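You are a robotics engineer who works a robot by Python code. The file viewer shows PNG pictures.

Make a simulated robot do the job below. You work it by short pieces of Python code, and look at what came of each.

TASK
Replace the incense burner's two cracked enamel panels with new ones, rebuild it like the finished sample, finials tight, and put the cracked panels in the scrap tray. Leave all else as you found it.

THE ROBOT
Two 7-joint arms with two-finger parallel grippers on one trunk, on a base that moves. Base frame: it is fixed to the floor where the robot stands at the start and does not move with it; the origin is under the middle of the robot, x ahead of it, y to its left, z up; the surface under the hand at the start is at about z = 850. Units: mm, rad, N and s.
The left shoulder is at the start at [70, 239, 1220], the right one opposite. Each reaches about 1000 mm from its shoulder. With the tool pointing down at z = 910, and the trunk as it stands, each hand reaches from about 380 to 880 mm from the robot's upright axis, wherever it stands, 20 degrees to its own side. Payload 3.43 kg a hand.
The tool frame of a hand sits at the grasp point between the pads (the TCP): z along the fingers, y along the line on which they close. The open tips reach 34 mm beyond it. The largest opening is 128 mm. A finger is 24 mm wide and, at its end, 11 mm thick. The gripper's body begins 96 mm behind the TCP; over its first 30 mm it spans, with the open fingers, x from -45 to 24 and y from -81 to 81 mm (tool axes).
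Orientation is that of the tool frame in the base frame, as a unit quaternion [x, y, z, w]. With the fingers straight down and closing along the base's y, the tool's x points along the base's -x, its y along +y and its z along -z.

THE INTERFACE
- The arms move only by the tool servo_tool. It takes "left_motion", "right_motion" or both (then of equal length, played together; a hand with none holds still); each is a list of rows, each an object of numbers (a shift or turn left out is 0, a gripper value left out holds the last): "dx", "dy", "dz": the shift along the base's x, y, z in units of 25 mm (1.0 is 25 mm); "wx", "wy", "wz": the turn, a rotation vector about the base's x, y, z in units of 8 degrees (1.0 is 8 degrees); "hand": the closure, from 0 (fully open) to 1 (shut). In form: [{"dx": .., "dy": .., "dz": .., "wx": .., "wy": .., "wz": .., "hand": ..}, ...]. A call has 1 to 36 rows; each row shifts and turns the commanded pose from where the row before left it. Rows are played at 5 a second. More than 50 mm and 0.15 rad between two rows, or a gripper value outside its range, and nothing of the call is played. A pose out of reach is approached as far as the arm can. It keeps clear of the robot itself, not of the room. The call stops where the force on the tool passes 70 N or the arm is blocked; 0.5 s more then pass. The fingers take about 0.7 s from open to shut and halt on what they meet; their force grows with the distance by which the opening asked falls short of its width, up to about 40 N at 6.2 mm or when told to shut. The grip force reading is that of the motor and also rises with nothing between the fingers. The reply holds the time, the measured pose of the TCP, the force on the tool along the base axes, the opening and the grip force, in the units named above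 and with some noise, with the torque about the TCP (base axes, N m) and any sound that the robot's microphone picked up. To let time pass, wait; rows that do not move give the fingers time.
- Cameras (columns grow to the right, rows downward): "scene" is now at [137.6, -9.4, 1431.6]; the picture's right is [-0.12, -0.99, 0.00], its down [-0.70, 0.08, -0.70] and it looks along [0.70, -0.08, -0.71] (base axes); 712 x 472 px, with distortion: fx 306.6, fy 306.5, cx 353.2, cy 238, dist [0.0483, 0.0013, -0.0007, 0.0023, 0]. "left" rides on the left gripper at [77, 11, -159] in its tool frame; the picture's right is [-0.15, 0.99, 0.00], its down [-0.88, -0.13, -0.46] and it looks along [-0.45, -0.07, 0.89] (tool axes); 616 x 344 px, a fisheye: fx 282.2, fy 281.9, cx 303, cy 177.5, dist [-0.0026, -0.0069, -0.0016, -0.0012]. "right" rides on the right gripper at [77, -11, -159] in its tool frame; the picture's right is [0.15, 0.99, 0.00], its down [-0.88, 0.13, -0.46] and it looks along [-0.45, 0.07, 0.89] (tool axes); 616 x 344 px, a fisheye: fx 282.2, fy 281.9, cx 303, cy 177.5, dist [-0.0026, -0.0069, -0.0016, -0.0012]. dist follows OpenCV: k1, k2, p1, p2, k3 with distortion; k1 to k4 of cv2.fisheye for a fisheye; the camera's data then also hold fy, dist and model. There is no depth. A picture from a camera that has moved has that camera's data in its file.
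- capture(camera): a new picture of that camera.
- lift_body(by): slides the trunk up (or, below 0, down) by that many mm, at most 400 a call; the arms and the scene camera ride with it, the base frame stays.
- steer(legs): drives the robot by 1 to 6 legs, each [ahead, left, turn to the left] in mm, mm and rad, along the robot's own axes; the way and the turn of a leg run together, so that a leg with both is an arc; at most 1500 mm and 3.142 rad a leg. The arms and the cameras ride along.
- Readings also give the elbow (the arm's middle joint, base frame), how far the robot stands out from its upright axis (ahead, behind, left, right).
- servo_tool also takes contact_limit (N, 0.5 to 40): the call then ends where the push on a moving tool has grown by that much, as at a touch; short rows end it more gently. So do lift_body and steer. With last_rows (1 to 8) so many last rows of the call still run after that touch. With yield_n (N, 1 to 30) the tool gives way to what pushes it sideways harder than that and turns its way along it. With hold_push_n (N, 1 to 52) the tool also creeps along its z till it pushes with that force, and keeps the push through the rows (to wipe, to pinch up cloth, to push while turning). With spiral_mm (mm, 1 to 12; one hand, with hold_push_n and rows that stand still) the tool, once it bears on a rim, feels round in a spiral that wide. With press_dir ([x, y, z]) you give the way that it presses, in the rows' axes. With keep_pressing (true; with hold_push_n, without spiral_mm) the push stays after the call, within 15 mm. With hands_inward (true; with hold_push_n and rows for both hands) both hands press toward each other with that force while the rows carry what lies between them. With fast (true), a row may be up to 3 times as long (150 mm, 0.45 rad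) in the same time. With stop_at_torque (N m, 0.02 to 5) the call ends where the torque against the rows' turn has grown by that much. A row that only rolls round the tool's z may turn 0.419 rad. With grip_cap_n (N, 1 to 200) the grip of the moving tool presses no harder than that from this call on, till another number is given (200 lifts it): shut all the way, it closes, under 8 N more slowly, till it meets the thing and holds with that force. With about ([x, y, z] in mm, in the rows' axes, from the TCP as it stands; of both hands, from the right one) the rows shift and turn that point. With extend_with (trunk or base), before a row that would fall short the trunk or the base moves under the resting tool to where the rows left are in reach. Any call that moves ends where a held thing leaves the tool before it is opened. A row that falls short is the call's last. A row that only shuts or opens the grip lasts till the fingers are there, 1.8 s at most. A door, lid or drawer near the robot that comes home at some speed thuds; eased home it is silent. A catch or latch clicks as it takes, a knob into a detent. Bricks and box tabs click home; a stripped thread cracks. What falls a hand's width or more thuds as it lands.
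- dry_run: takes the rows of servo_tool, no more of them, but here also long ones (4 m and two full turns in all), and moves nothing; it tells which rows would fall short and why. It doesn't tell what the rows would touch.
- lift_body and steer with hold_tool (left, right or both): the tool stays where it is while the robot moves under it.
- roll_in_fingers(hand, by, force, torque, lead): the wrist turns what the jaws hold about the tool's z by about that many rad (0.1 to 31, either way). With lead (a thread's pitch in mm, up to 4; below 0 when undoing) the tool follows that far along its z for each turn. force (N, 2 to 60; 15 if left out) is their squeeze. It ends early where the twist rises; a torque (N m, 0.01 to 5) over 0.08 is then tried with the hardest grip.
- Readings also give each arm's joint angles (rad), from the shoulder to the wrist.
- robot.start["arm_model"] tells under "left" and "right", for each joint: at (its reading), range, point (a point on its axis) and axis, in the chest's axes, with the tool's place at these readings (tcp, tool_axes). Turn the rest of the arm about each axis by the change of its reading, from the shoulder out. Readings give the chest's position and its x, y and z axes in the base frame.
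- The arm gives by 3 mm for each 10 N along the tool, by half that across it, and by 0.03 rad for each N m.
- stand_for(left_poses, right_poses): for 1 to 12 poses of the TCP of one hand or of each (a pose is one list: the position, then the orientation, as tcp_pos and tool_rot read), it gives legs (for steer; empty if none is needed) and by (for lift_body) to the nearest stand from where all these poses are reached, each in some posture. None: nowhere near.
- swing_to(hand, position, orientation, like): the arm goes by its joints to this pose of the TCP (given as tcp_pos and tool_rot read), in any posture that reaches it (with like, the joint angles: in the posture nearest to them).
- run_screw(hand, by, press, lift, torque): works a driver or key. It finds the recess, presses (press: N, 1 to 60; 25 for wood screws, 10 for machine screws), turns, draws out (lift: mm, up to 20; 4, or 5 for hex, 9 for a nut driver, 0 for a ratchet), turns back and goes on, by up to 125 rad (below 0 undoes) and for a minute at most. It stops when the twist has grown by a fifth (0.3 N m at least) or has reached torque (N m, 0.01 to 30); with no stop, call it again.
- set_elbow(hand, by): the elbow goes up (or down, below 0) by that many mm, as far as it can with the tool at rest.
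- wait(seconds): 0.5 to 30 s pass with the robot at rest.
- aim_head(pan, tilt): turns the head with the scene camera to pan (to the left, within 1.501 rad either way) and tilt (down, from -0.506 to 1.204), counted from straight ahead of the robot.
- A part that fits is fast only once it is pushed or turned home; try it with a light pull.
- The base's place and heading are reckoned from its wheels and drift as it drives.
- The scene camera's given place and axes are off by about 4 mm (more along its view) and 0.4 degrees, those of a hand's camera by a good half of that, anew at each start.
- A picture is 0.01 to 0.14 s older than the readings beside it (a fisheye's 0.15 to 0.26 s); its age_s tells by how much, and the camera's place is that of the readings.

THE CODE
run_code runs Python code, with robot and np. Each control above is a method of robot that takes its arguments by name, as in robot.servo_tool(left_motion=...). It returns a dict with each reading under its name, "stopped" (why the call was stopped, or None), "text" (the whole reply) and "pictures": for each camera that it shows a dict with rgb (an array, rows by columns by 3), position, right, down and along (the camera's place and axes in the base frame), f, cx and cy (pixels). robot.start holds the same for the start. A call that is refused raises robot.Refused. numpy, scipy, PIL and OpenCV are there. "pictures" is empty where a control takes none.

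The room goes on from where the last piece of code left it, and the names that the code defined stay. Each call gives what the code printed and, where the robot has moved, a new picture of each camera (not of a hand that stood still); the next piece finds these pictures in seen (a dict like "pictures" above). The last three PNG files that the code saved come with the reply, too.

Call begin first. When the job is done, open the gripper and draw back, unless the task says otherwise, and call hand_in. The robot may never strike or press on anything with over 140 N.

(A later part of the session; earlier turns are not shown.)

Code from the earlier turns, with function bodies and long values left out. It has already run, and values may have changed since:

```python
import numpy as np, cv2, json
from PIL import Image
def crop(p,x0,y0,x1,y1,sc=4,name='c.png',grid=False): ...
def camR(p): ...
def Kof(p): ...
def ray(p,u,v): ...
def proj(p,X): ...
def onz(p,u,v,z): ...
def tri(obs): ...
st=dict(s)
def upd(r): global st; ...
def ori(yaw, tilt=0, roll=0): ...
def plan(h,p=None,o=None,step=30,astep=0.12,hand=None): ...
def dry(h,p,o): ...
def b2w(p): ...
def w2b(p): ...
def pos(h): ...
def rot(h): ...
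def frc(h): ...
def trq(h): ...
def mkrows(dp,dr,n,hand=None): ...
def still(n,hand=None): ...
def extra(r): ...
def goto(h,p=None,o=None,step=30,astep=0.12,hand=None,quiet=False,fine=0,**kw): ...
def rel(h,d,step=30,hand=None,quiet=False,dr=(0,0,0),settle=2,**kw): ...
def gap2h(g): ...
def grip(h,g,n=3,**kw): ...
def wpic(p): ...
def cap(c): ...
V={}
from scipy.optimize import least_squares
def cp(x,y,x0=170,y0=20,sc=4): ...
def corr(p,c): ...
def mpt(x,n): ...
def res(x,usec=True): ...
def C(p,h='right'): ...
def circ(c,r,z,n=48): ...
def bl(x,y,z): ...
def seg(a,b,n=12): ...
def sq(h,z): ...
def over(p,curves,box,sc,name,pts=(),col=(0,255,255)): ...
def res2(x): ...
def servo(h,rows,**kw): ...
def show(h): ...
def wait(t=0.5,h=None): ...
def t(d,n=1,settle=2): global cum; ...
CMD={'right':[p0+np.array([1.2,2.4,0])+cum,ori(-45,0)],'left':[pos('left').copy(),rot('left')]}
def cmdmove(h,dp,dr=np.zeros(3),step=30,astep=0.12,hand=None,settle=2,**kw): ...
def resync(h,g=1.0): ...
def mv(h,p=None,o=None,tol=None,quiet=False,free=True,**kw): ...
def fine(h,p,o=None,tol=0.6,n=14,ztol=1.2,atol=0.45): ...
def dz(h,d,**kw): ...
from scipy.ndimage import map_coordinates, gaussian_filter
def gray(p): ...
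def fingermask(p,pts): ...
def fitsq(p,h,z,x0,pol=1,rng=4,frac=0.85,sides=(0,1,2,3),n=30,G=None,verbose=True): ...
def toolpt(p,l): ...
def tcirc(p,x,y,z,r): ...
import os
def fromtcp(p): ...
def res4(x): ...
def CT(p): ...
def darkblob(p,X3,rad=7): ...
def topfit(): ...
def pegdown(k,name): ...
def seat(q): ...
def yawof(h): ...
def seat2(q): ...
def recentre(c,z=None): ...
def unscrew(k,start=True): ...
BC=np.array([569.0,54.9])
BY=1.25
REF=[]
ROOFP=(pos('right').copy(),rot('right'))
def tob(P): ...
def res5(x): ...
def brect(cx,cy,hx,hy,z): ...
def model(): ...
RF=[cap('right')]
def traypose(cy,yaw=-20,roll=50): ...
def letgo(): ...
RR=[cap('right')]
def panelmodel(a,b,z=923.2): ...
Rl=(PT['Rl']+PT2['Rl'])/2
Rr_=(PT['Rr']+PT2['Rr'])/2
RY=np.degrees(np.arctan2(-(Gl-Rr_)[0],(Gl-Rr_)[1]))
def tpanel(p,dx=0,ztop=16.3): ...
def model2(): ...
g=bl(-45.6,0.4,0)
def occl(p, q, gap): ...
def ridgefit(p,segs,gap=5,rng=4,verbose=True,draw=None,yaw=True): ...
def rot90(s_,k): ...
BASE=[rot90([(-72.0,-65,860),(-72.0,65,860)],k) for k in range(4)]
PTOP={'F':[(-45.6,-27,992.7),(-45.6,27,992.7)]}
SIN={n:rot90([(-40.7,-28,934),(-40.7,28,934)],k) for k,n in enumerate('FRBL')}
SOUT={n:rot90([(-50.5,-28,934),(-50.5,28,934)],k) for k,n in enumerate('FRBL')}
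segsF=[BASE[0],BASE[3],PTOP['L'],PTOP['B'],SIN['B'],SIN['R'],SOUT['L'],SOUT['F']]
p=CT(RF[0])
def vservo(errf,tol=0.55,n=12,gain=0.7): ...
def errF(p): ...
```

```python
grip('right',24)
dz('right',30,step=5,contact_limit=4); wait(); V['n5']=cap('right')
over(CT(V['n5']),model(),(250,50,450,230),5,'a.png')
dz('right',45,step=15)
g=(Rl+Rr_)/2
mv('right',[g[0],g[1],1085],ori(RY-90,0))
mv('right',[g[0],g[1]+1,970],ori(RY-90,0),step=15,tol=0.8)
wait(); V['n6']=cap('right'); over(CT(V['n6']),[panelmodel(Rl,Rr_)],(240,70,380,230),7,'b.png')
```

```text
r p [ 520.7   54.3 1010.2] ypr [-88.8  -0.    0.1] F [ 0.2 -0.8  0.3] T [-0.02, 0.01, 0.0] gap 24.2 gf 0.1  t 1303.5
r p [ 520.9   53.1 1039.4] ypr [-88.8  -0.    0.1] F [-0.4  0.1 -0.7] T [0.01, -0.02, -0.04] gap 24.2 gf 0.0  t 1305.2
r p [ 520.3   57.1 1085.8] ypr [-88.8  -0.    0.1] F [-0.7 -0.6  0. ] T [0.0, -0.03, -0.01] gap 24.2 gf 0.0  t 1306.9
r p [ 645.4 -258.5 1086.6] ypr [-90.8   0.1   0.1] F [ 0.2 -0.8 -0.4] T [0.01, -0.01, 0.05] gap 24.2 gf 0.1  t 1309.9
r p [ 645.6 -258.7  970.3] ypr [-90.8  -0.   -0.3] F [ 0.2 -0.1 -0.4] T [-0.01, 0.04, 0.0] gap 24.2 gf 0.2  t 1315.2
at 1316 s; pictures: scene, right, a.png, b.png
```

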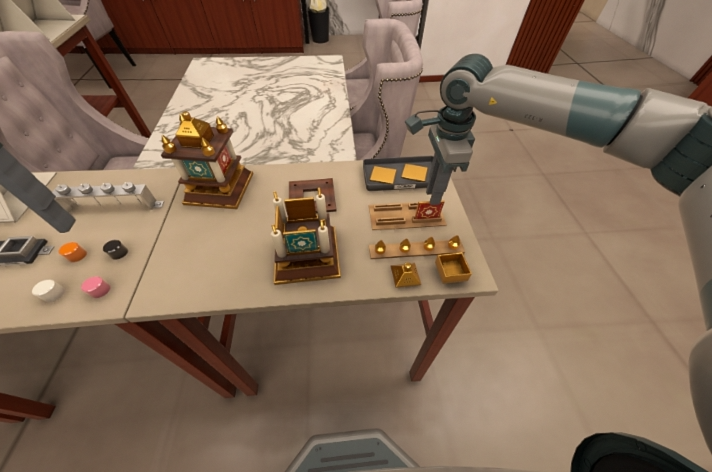

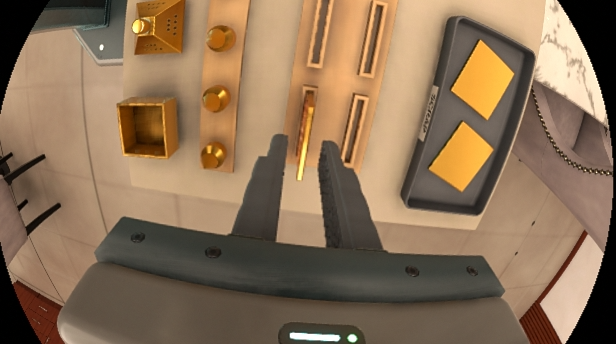

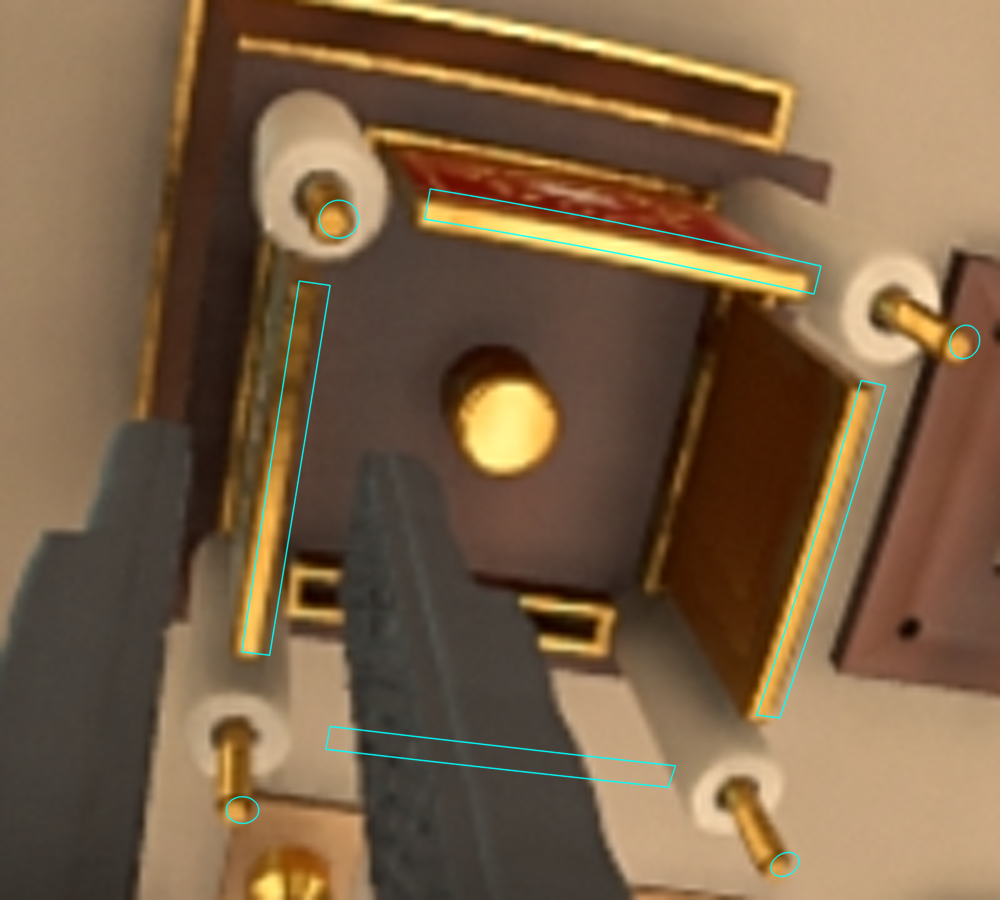

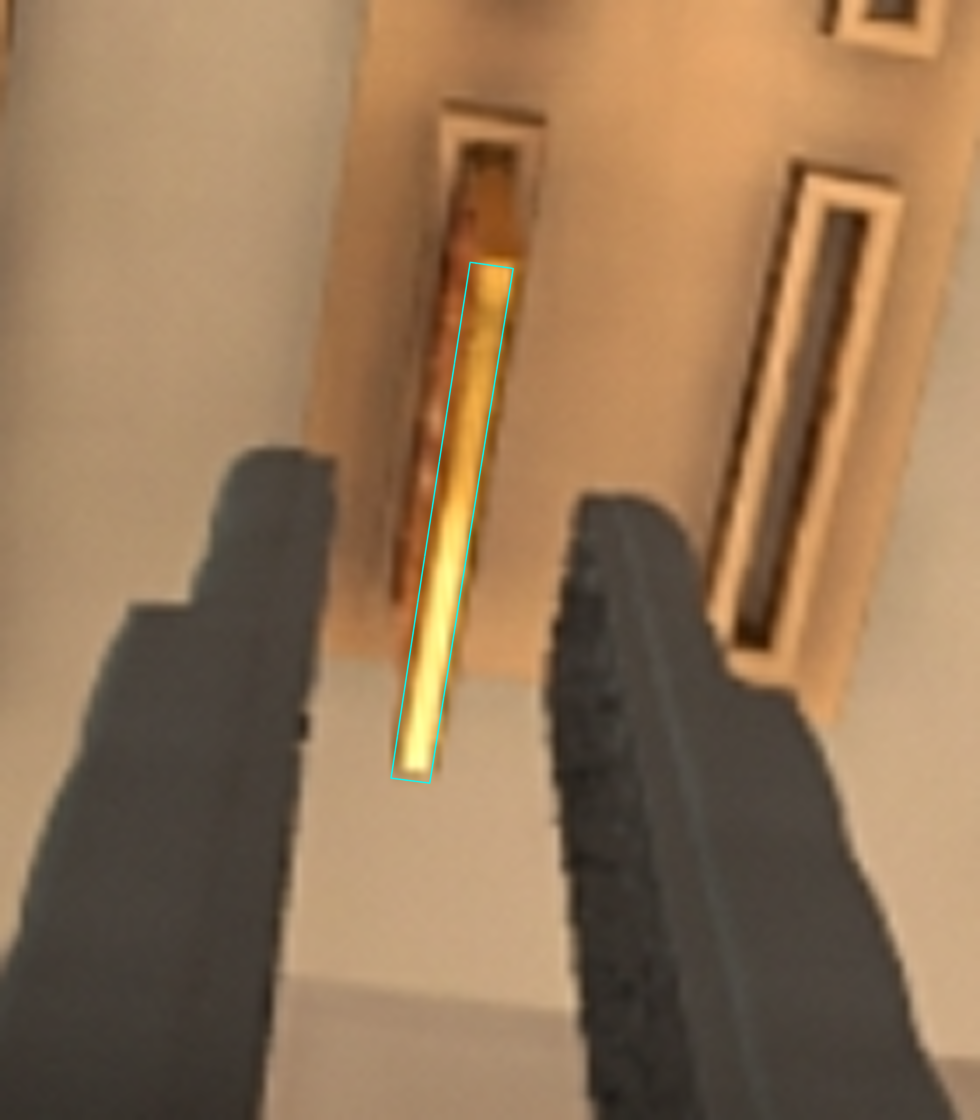

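```python
mv('right',[g[0]+0.3,g[1]+0.7,939.8],ori(RY-90,0),step=5,tol=0.7,contact_limit=4)
grip('right',0,n=6,grip_cap_n=25); wait(0.5,'right'); NR0=pos('right').copy()
dz('right',18,step=1,contact_limit=5); assert not st['stopped']
dz('right',170,step=15)
mv('right',[680,-100,1127],ori(BY,0),step=20)
wait(); V['n7']=cap('right')
ims=[]
for pp in (RR[0],V['n7']):
    p=CT(pp); over(p,tpanel(p),(285,85,335,160),12,'t.png'); ims.append(np.array(Image.open('t.png')))
Image.fromarray(np.hstack(ims)).save('a.png'); os.remove('t.png')
segsR=[BASE[0],BASE[1],PTOP['L'],PTOP['B'],SIN['L'],SIN['B'],SOUT['F'],SOUT['R']]
for pp in (RR[0],RR[1],V['h3']):
    p=CT(pp); x=ridgefit(p,segsR,gap=24 if pp is V['h3'] else 5); print(x[:2]-p['tp'][:2])
```

```text
r p [ 645.2 -258.6  939. ] ypr [-90.8  -0.3   0.1] F [-0.   0.4  0.2] T [-0.01, -0.0, 0.04] gap 24.2 gf 0.0  t 1318.4
r p [ 645.  -258.8  939.4] ypr [-91.   -0.    0.4] F [2.7 0.7 0. ] T [0.03, -0.16, -0.06] gap 4.4 gf 24.4  t 1320.6
r p [ 645.  -258.8  939.4] ypr [-91.   -0.    0.4] F [2.6 0.8 0.5] T [0.03, -0.16, -0.08] gap 4.4 gf 24.2  t 1321.1
   meanF [ 2.2  0.2 -0. ]
r p [ 645.  -260.2  957.6] ypr [-91.   -0.    0.1] F [-0.3  0.1 -1. ] T [-0.01, 0.01, -0.03] gap 4.4 gf 23.9  t 1325.3
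r p [ 645.2 -259.9 1127.2] ypr [-91.   -0.    0.1] F [ 0.4 -0.6 -0.8] T [-0.01, 0.01, 0.03] gap 4.4 gf 24.5  t 1328.3
r p [ 679.5 -101.  1127. ] ypr [ 1.1  0.2 -0.1] F [ 1.4 -0.4 -0.5] T [-0.01, -0.02, -0.01] gap 4.4 gf 24.2  t 1331.7
ridge [569.39, 54.36, 1.1] n 169 [(52, -0.1), (39, 0.0), (21, 0.4), (5, 1.3), (19, -0.1), (5, 0.3), (22, 0.6), (6, 0.7)]
[-0.3 45.8]
ridge [569.78, 54.85, 1.07] n 171 [(52, -0.1), (39, 0.1), (21, 0.4), (4, 0.9), (20, 0.1), (4, 0.0), (22, 0.6), (9, 0.3)]
[ 0.7 45.8]
ridge [569.4, 54.53, 1.15] n 169 [(52, -0.1), (34, 0.0), (21, 0.5), (20, -0.1), (22, 0.6), (20, 0.6)]
[-0.2 46.5]
at 1332 s; pictures: scene, right, a.png
```

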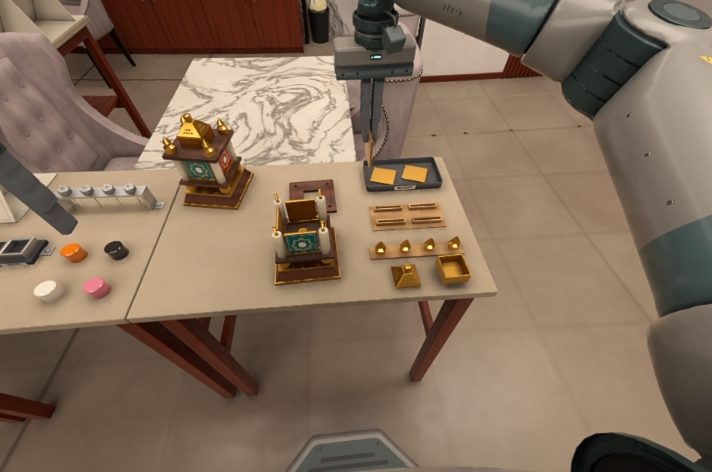

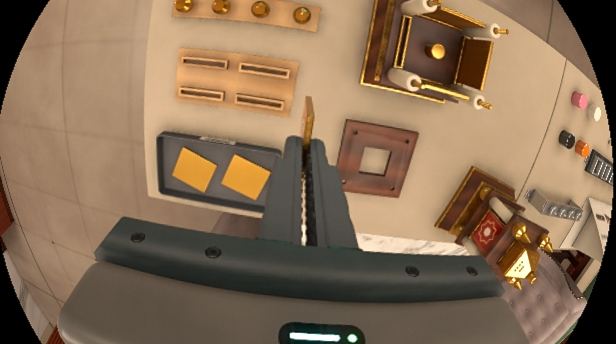

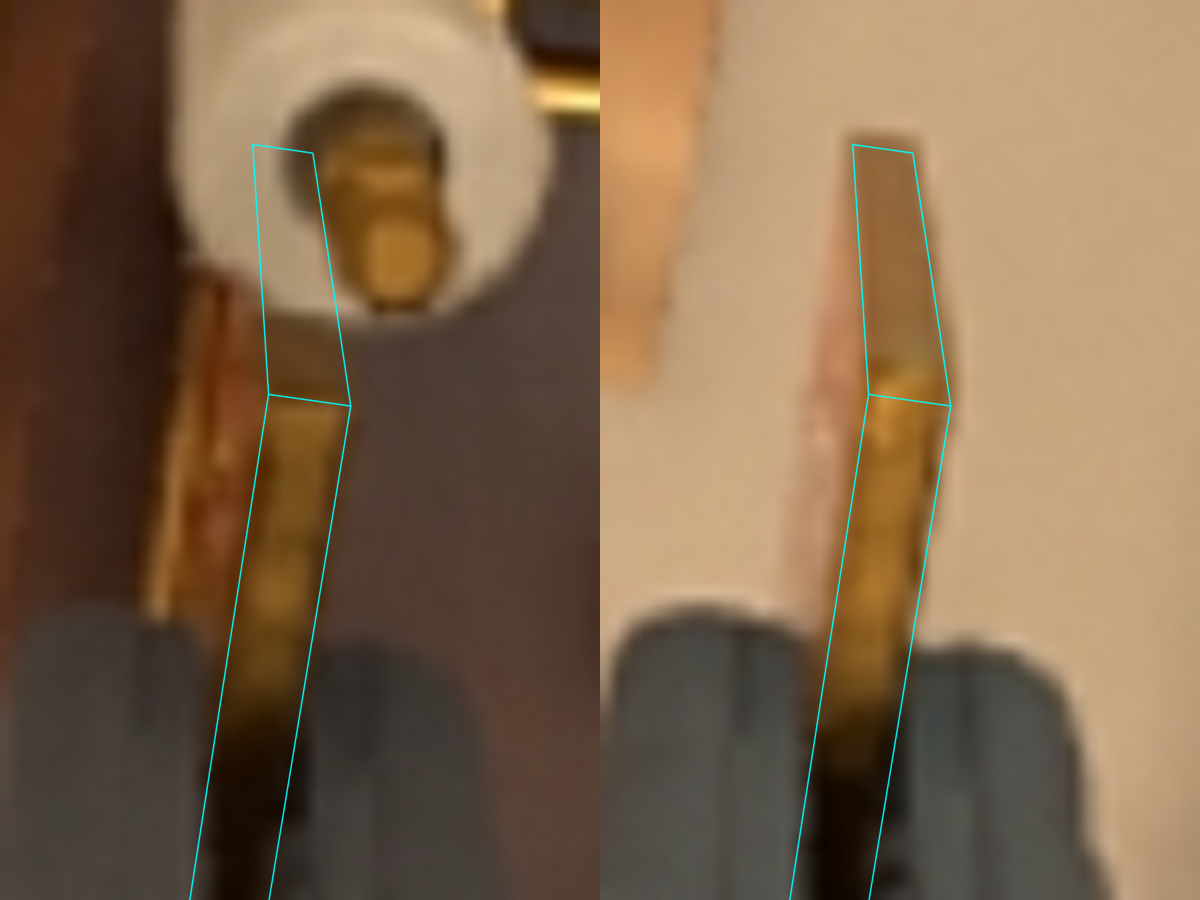

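```python
g=bl(1.3,-45.6,0)
mv('right',[g[0],g[1],1127],ori(BY,0),step=15,tol=0.8)
mv('right',[g[0],g[1],1023.5],ori(BY,0),step=4,contact_limit=3)
assert not st['stopped']
def errR(p):
    x=ridgefit(p,segsR,verbose=False); return x[:2]-p['tp'][:2]-[-2.1,45.2]
vservo(errR)
dz('right',1004-CMD['right'][0][2],step=0.8,settle=0,contact_limit=3); wait(0.5,'right')
p=CT(cap('right')); print(errR(p)); over(p,model2()+tpanel(p,1.4,16.3),(270,60,450,240),6,'a.png')
```

```text
r p [ 570.9    9.2 1126.3] ypr [ 1.1  0.1 -0.1] F [ 0.1 -0.8 -1.1] T [-0.06, -0.0, -0.01] gap 4.4 gf 24.4  t 1335.0
r p [ 569.9    8.3 1024.2] ypr [ 1.1  0.1 -0.1] F [-0.3 -0.4 -0.7] T [0.03, -0.04, 0.01] gap 4.4 gf 24.4  t 1340.8
  err [ 0.2 -0.1] tcp [ 569.9    8.3 1024. ]
  >> stopped in row 19 (right hand): the force on the tool changed by as much as was asked; the commanded pose now lies on the row's line, as far along as the tool got
r p [ 570.9    9.8 1009.2] ypr [ 1.2  0.1 -0.1] F [-0.4  0.6  0.4] T [0.01, -0.01, 0.01] gap 4.4 gf 24.5 STOP t 1345.7
r p [ 570.9    9.8 1009.2] ypr [ 1.2  0.1 -0.1] F [-0.1  0.1  0.4] T [0.01, -0.04, -0.01] gap 4.4 gf 24.6  t 1346.2
   meanF [-0.1  0.7 -0.1]
[ 0.1 -0.1]
at 1346 s; pictures: scene, right, a.png
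```

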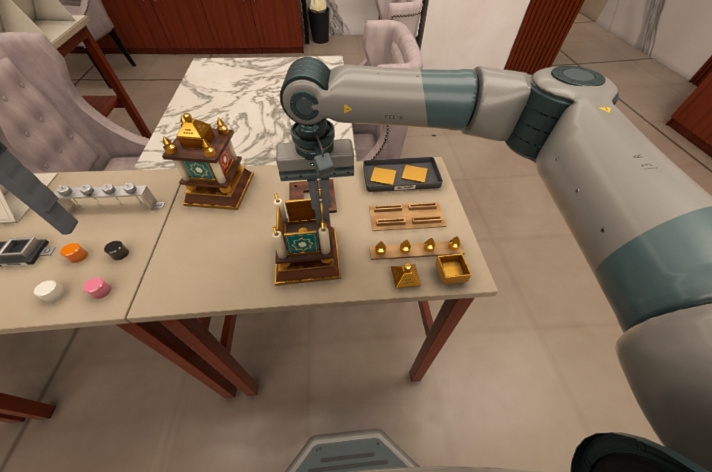

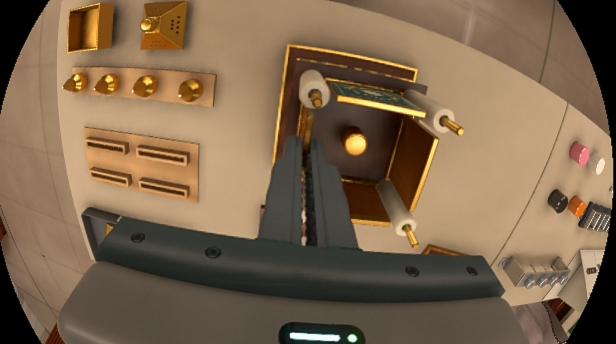

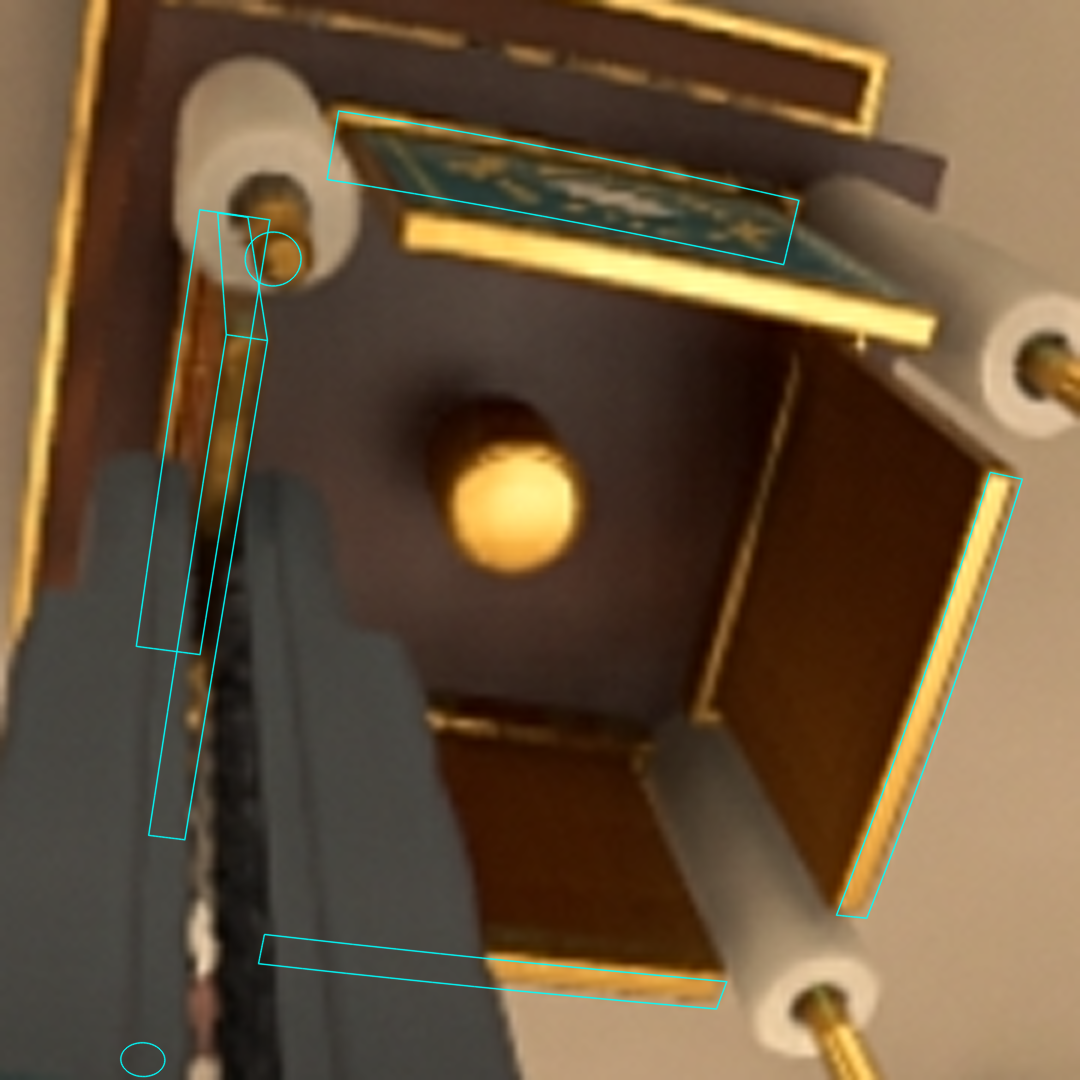

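```python
grip('right',24)
dz('right',30,step=5,contact_limit=4)
dz('right',45,step=15)
mv('right',[600,66,1075],ori(0,0),hand=0); wait(); V['o5']=cap('right'); p=CT(V['o5'])
x=ridgefit(p,BASE[:1]+list(PTOP.values())+list(SIN.values()),gap=128)
over(p,model(),(225,20,395,175),6,'a.png')
mv('right',[480,-40,1060],ori(40,30)); wait(); V['o6']=cap('right'); crop(V['o6'],215,60,400,240,6,'b.png')
print(st['right_joint angles'])
```

```text
r p [ 571.     9.8 1009.2] ypr [ 1.2  0.1 -0. ] F [-0.3 -0.   0.6] T [-0.01, 0.01, -0.02] gap 24.2 gf 0.1  t 1347.3
r p [ 571.3    9.5 1039.1] ypr [ 1.2  0.1 -0. ] F [-0.6 -0.5 -0.1] T [0.02, 0.02, -0.02] gap 24.2 gf 0.1  t 1349.3
r p [ 571.8   11.5 1086. ] ypr [ 1.2  0.1 -0. ] F [ 0.7  0.1 -0.3] T [0.02, -0.04, 0.04] gap 24.2 gf 0.0  t 1350.5
r p [ 600.2   65.2 1076. ] ypr [ 0.3 -0.1  0. ] F [-0.3 -0.7  0.4] T [-0.01, -0.0, 0.01] gap 127.6 gf 0.1  t 1351.8
ridge [569.73, 55.26, 1.15] n 195 [(52, -0.0), (21, 0.1), (21, 0.9), (21, 0.5), (21, 0.2), (4, 0.4), (21, 0.0), (18, -0.1), (16, -0.1)]
r p [ 479.   -40.7 1060.5] ypr [ 40.2 -30.1  -0.1] F [1. 1. 0.] T [-0.0, 0.04, 0.04] gap 127.6 gf 0.0  t 1354.8
[1.541, 0.576, -1.492, 2.417, -2.023, 1.412, -1.984]
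at 1355 s; pictures: scene, right, a.png, b.png
```

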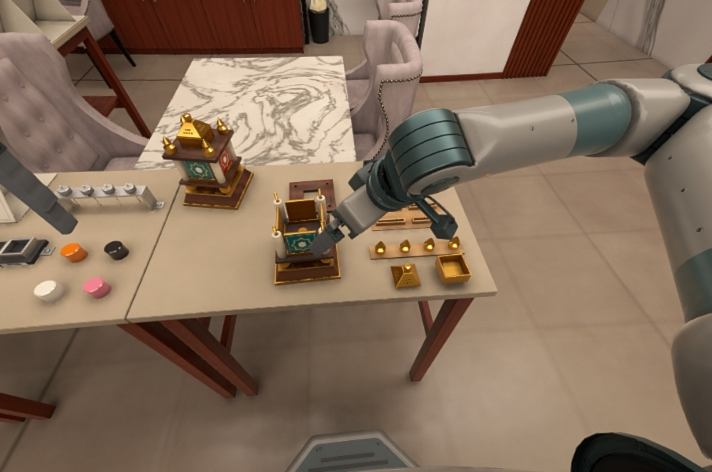

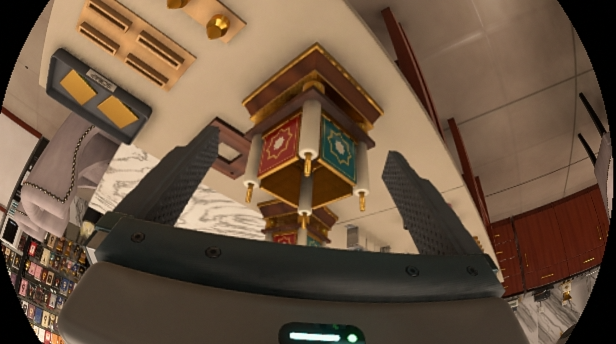

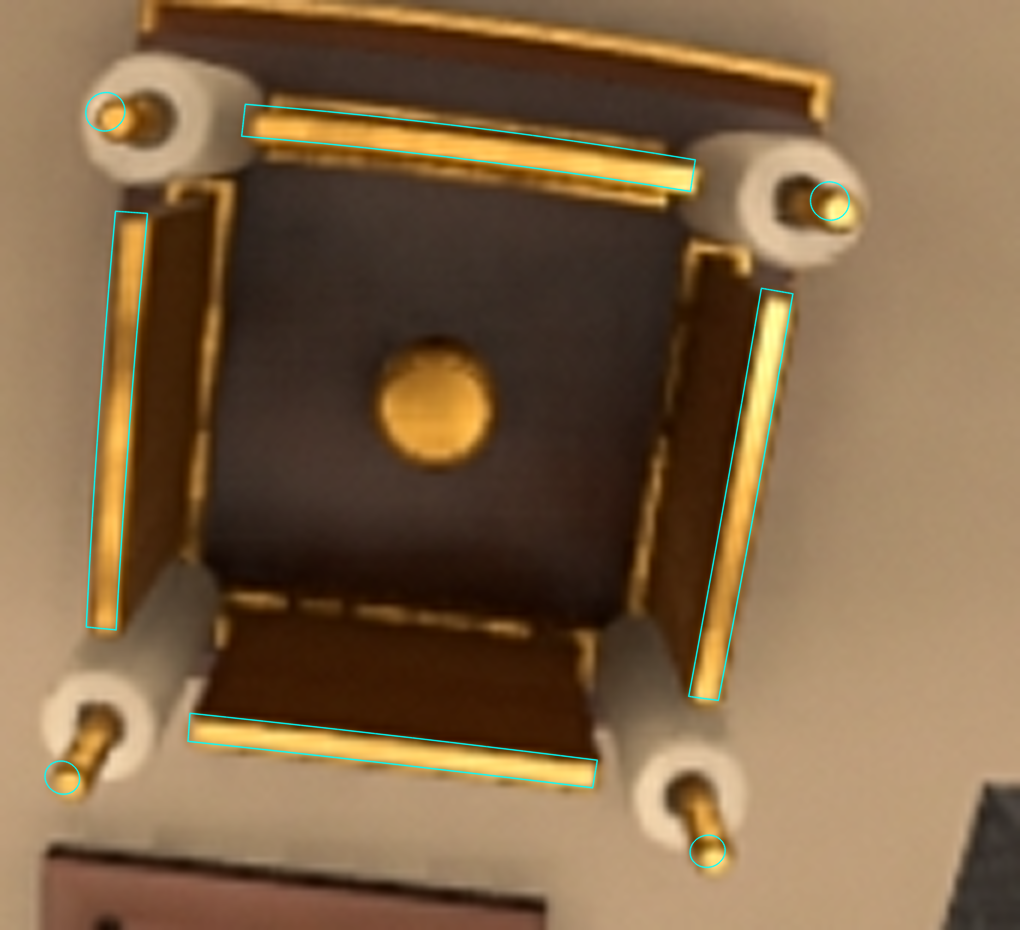

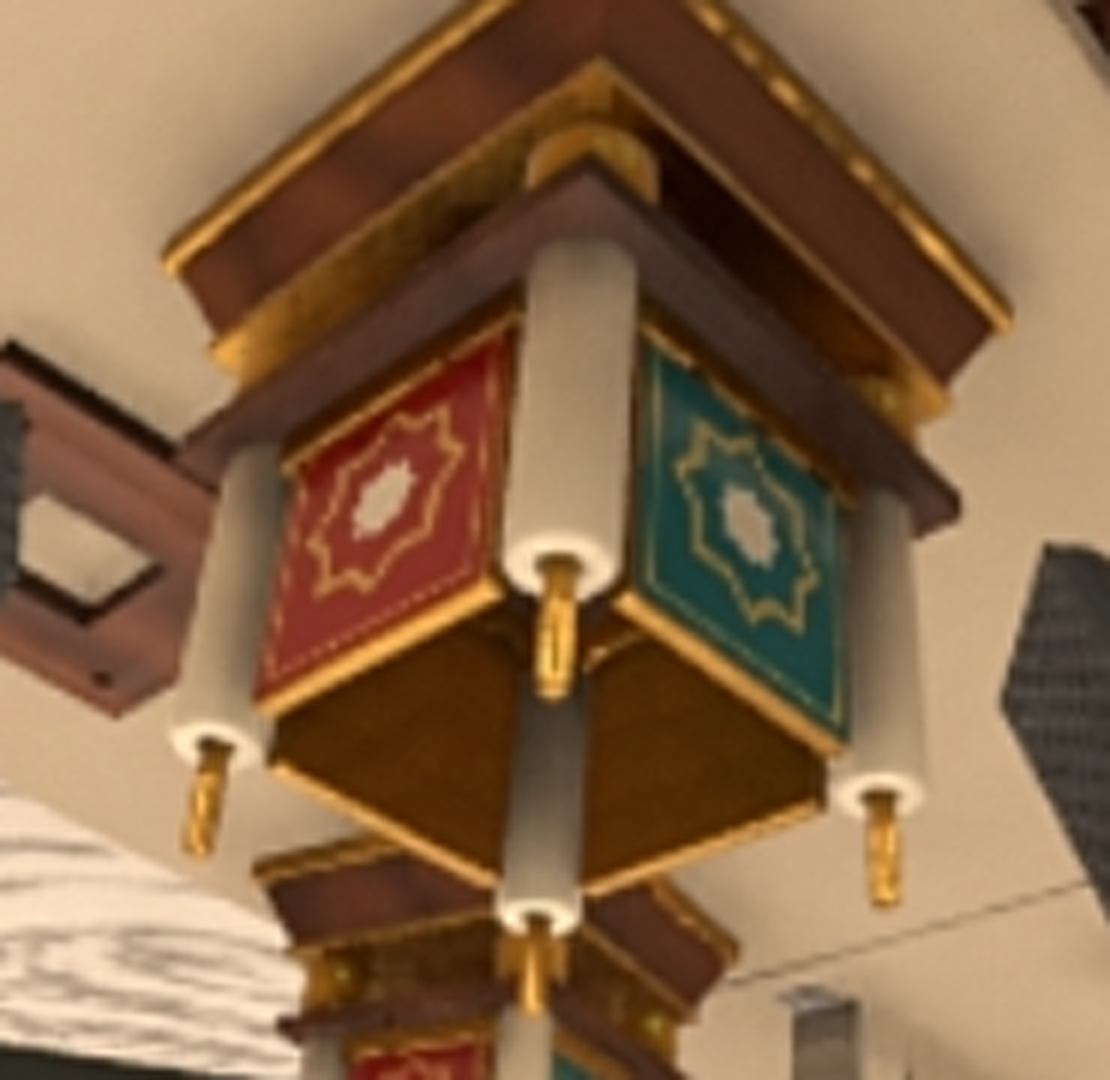

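```python
mv('right',[560,-40,1100],ori(BY,0),hand=gap2h(54))
g=ROOFP[0]
mv('right',[g[0],g[1],1090],ori(BY,0))
mv('right',[g[0],g[1],915],ori(BY,0),step=20,tol=1)
wait(); p=CT(cap('right'))
a=np.radians(BY); c0=g[:2]+43.7*np.array([-np.sin(a),np.cos(a)])
xr=fitsq(p,63.1,858,[*c0,BY],sides=(1,2,3)); print(c0)
def sq2(x,h,z):
    a=np.radians(x[2]); M=np.array([[np.cos(a),-np.sin(a)],[np.sin(a),np.cos(a)]])
    c=[np.r_[M@[h*i,h*j]+x[:2],z] for i,j in((-1,-1),(1,-1),(1,1),(-1,1),(-1,-1))]
    return np.vstack([seg(c[i],c[i+1]) for i in range(4)])
over(p,[sq2(xr,63.1,858),sq2(xr,24,858)],(230,40,460,240),5,'a.png')
```

```text
r p [ 559.8  -41.4 1097.9] ypr [ 1.3 -0.  -0.1] F [-0.6  0.3  0.4] T [0.01, 0.01, -0.01] gap 55.8 gf 0.1  t 1358.0
r p [ 769.    -5.3 1091.9] ypr [ 1.6 -0.2 -0.2] F [-0.5  0.1  0.8] T [0.01, 0.0, -0.02] gap 53.8 gf 0.1  t 1361.1
r p [768.8  -4.2 915.5] ypr [ 1.1 -0.1  0.1] F [-0.4  1.   0.5] T [-0.02, 0.01, 0.0] gap 53.8 gf 0.1  t 1364.8
fit [769.35, 39.66, 1.14, 0.2] n 77 med 0.1
[767.5  39.1]
at 1365 s; pictures: scene, right, a.png
```

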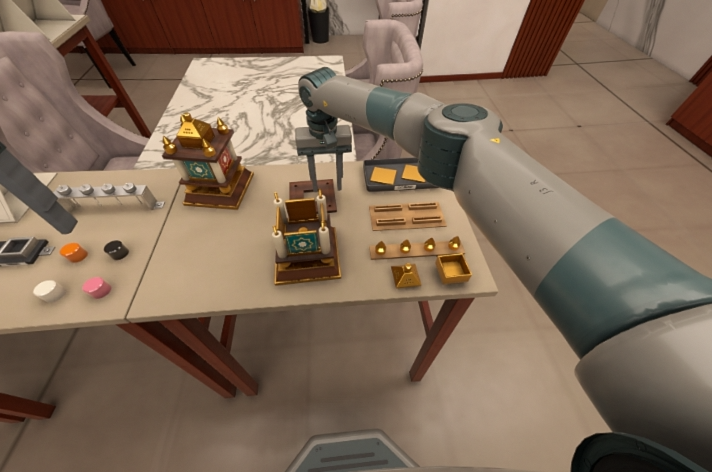

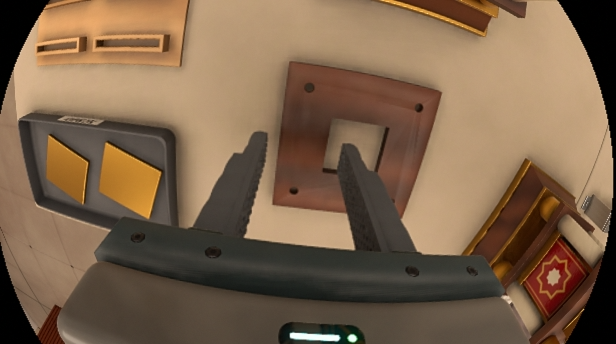

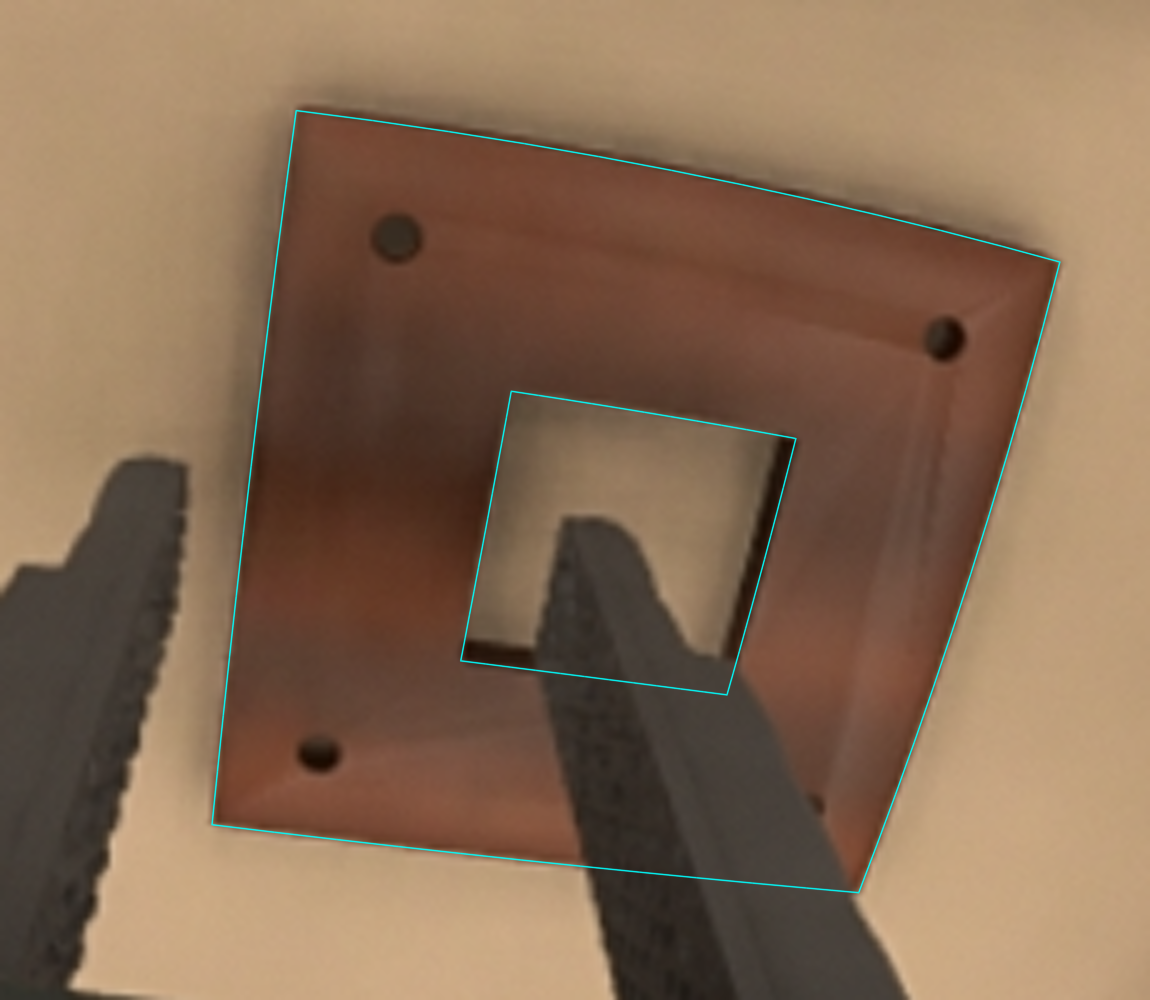

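```python
mv('right',[xr[0]+0.6,xr[1]-43.7,892],ori(xr[2],0),step=5,tol=0.8)
dz('right',-12,step=0.8,settle=0,contact_limit=2.5)
dz('right',0.8,step=1)
grip('right',0,n=7,grip_cap_n=40); wait(0.5,'right')
dz('right',12,step=2); dz('right',60,step=10); wait(0.5,'right')
V['g4']=cap('right')
def holes(p):
    return np.array([darkblob(p,P,6) for P in [toolpt(p,[x,y,27.5]) for x,y in ((46.6,-2),(46.6,89.3),(-44.6,-2),(-44.6,89.3))]])
for pp in (REF[3],V['g4']):
    p=CT(pp); H=holes(p); print(H.ravel())
    print(np.array([p['tr'].inv().apply(onz(p,*h,p['tp'][2]-27.5)-p['tp'])[:2] for h in H]).ravel())
a=REF[3]['rgb'].copy(); a[...,0]=V['g4']['rgb'][...,0]
crop(V['g4'],250,50,470,245,5,'a.png'); crop(np.dstack([gray(V['g4']),gray(REF[3]),gray(REF[3])]).astype(np.uint8),250,50,470,245,5,'b.png')
```

```text
r p [769.9  -3.5 891.2] ypr [ 1.1 -0.1  0.1] F [ 0.1 -0.6 -0.2] T [-0.02, 0.01, 0.03] gap 53.8 gf 0.0  t 1366.8
  >> stopped in row 14 (right hand): the force on the tool changed by as much as was asked; the commanded pose now lies on the row's line, as far along as the tool got
r p [769.7  -4.5 883.9] ypr [1.1 0.  0. ] F [-0.8  0.8 -0.1] T [0.0, 0.0, -0.03] gap 53.8 gf 0.1 STOP t 1370.0
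r p [770.5  -4.1 884.9] ypr [ 1.1 -0.1  0.1] F [ 0.1 -0.6  0.1] T [-0.01, -0.04, 0.04] gap 53.8 gf 0.2  t 1370.9
r p [770.7  -4.1 885.1] ypr [ 1.1 -0.   0.3] F [-1.1 -0.1  2. ] T [-0.01, -0.06, 0.06] gap 38.5 gf 39.7  t 1372.6
r p [770.7  -4.1 885.1] ypr [ 1.1 -0.   0.3] F [ 0.1 -0.1  0.7] T [0.04, -0.1, 0.05] gap 38.5 gf 40.1  t 1373.1
   meanF [-0.2 -0.2  1. ]
r p [769.4  -3.5 897.3] ypr [1.1 0.  0.1] F [-1.   0.3 -0.1] T [-0.08, -0.0, 0.02] gap 38.5 gf 40.4  t 1374.9
r p [772.2  -4.1 957.5] ypr [1.1 0.1 0.2] F [ 0.8 -0.1 -1.3] T [-0.05, 0.02, -0.02] gap 38.5 gf 39.5  t 1376.6
r p [772.2  -4.  957.8] ypr [1.1 0.1 0.1] F [ 0.1  0.4 -0.9] T [-0.03, -0.0, 0.0] gap 38.5 gf 40.0  t 1377.1
   meanF [-0.1  0.1 -1.3]
[310.6  95.2 434.8 117.3 292.2 208.9 399.2 219.6]
[ 43.7  -1.4  44.9  90.1 -46.3  -2.  -45.6  88.7]
[310.2  93.5 435.7 114.8 292.7 207.6 400.3 217.9]
[ 44.8  -1.8  46.9  90.3 -45.   -1.7 -43.9  89.2]
at 1377 s; pictures: scene, right, a.png, b.png
```

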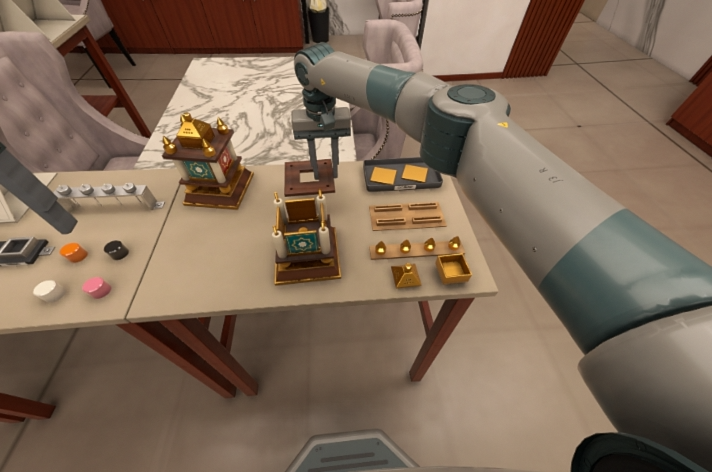

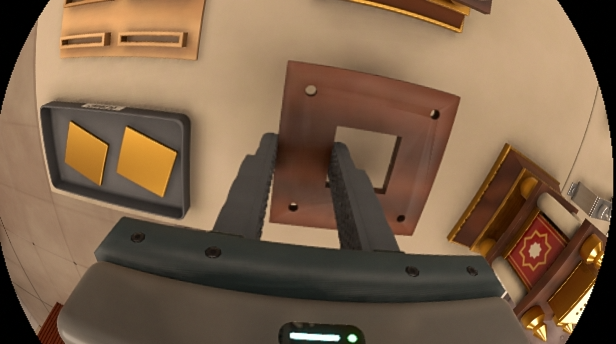

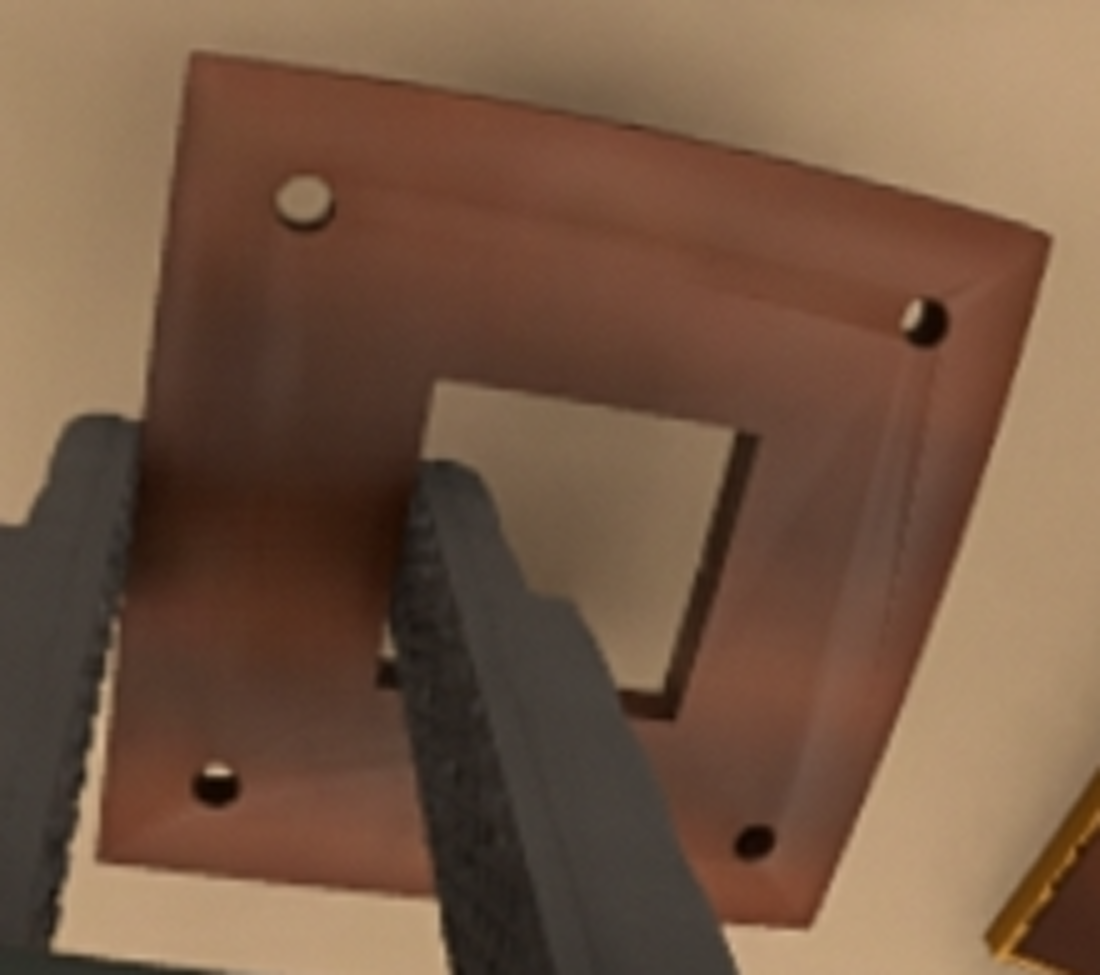

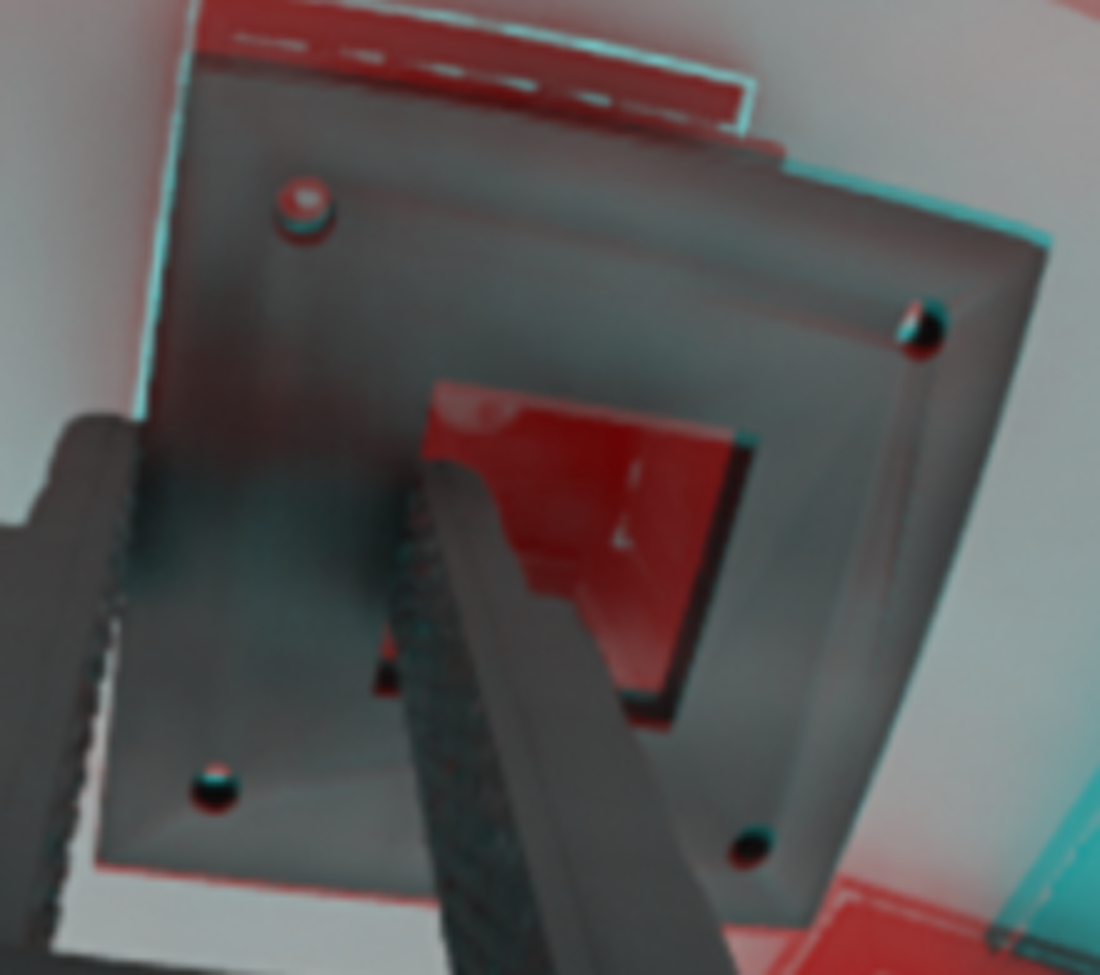

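```python
mv('right',[770,-4,1090],ori(BY,0),step=15)
g=bl(0.6,-43.7,0)
mv('right',[g[0],g[1],1090],ori(1.2,0),step=15)
mv('right',[g[0],g[1],1056],ori(1.2,0),step=4,contact_limit=3,tol=1)
wait(); p=CT(cap('right'))
HFR=p['tr'].inv().apply(onz(p,*cp(304.5,202,250,50,5),p['tp'][2]-27)-p['tp']); print(HFR)
segsB=[BASE[0],BASE[1][:1]+[(-20,-72,860)]]
x=ridgefit(p,[BASE[0],[(-65,-72,860),(-10,-72,860)]],gap=39); print(x[:2]-p['tp'][:2])
for pp in REF[:4]:
    q=CT(pp); x=ridgefit(q,[BASE[0],[(-65,-72,860),(-10,-72,860)]],gap=39,verbose=False); print(x,x[:2]-q['tp'][:2],q['tp'][2])
over(p,[tcirc(p,HFR[0],HFR[1],27,4),circ(toolpt(p,HFR),2.5,1017.3)],(290,70,335,110),20,'a.png')
crop(p,250,40,470,245,5,'b.png')
```

```text
r p [ 769.8   -2.7 1090.1] ypr [1.1 0.  0.1] F [-0.7  0.1 -1.4] T [-0.04, -0.0, 0.02] gap 38.5 gf 39.8  t 1379.4
r p [ 570.4    9.9 1090. ] ypr [1.1 0.  0.1] F [ 0.1 -0.4 -1. ] T [-0.06, -0.0, 0.02] gap 38.5 gf 39.9  t 1382.7
r p [ 570.6   10.4 1055.7] ypr [1.6 0.1 0.1] F [-0.4 -0.1 -0.8] T [-0.04, 0.02, 0.0] gap 38.5 gf 39.9  t 1386.5
[47.3 -2.  27.1]
ridge [569.31, 54.67, 1.1] n 74 [(52, -0.0), (22, -0.0)]
[-1.1 44.3]
[568.3  54.3   1.1] [-0.5 43.4] 1042.4
[569.   54.8   1.1] [-0.5 43.3] 1048.9
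[568.8  54.8   1.1] [ 0.1 44.1] 1054.8
[569.1  54.1   1.1] [-1. 44.] 1064.0
at 1387 s; pictures: scene, right, a.png, b.png
```

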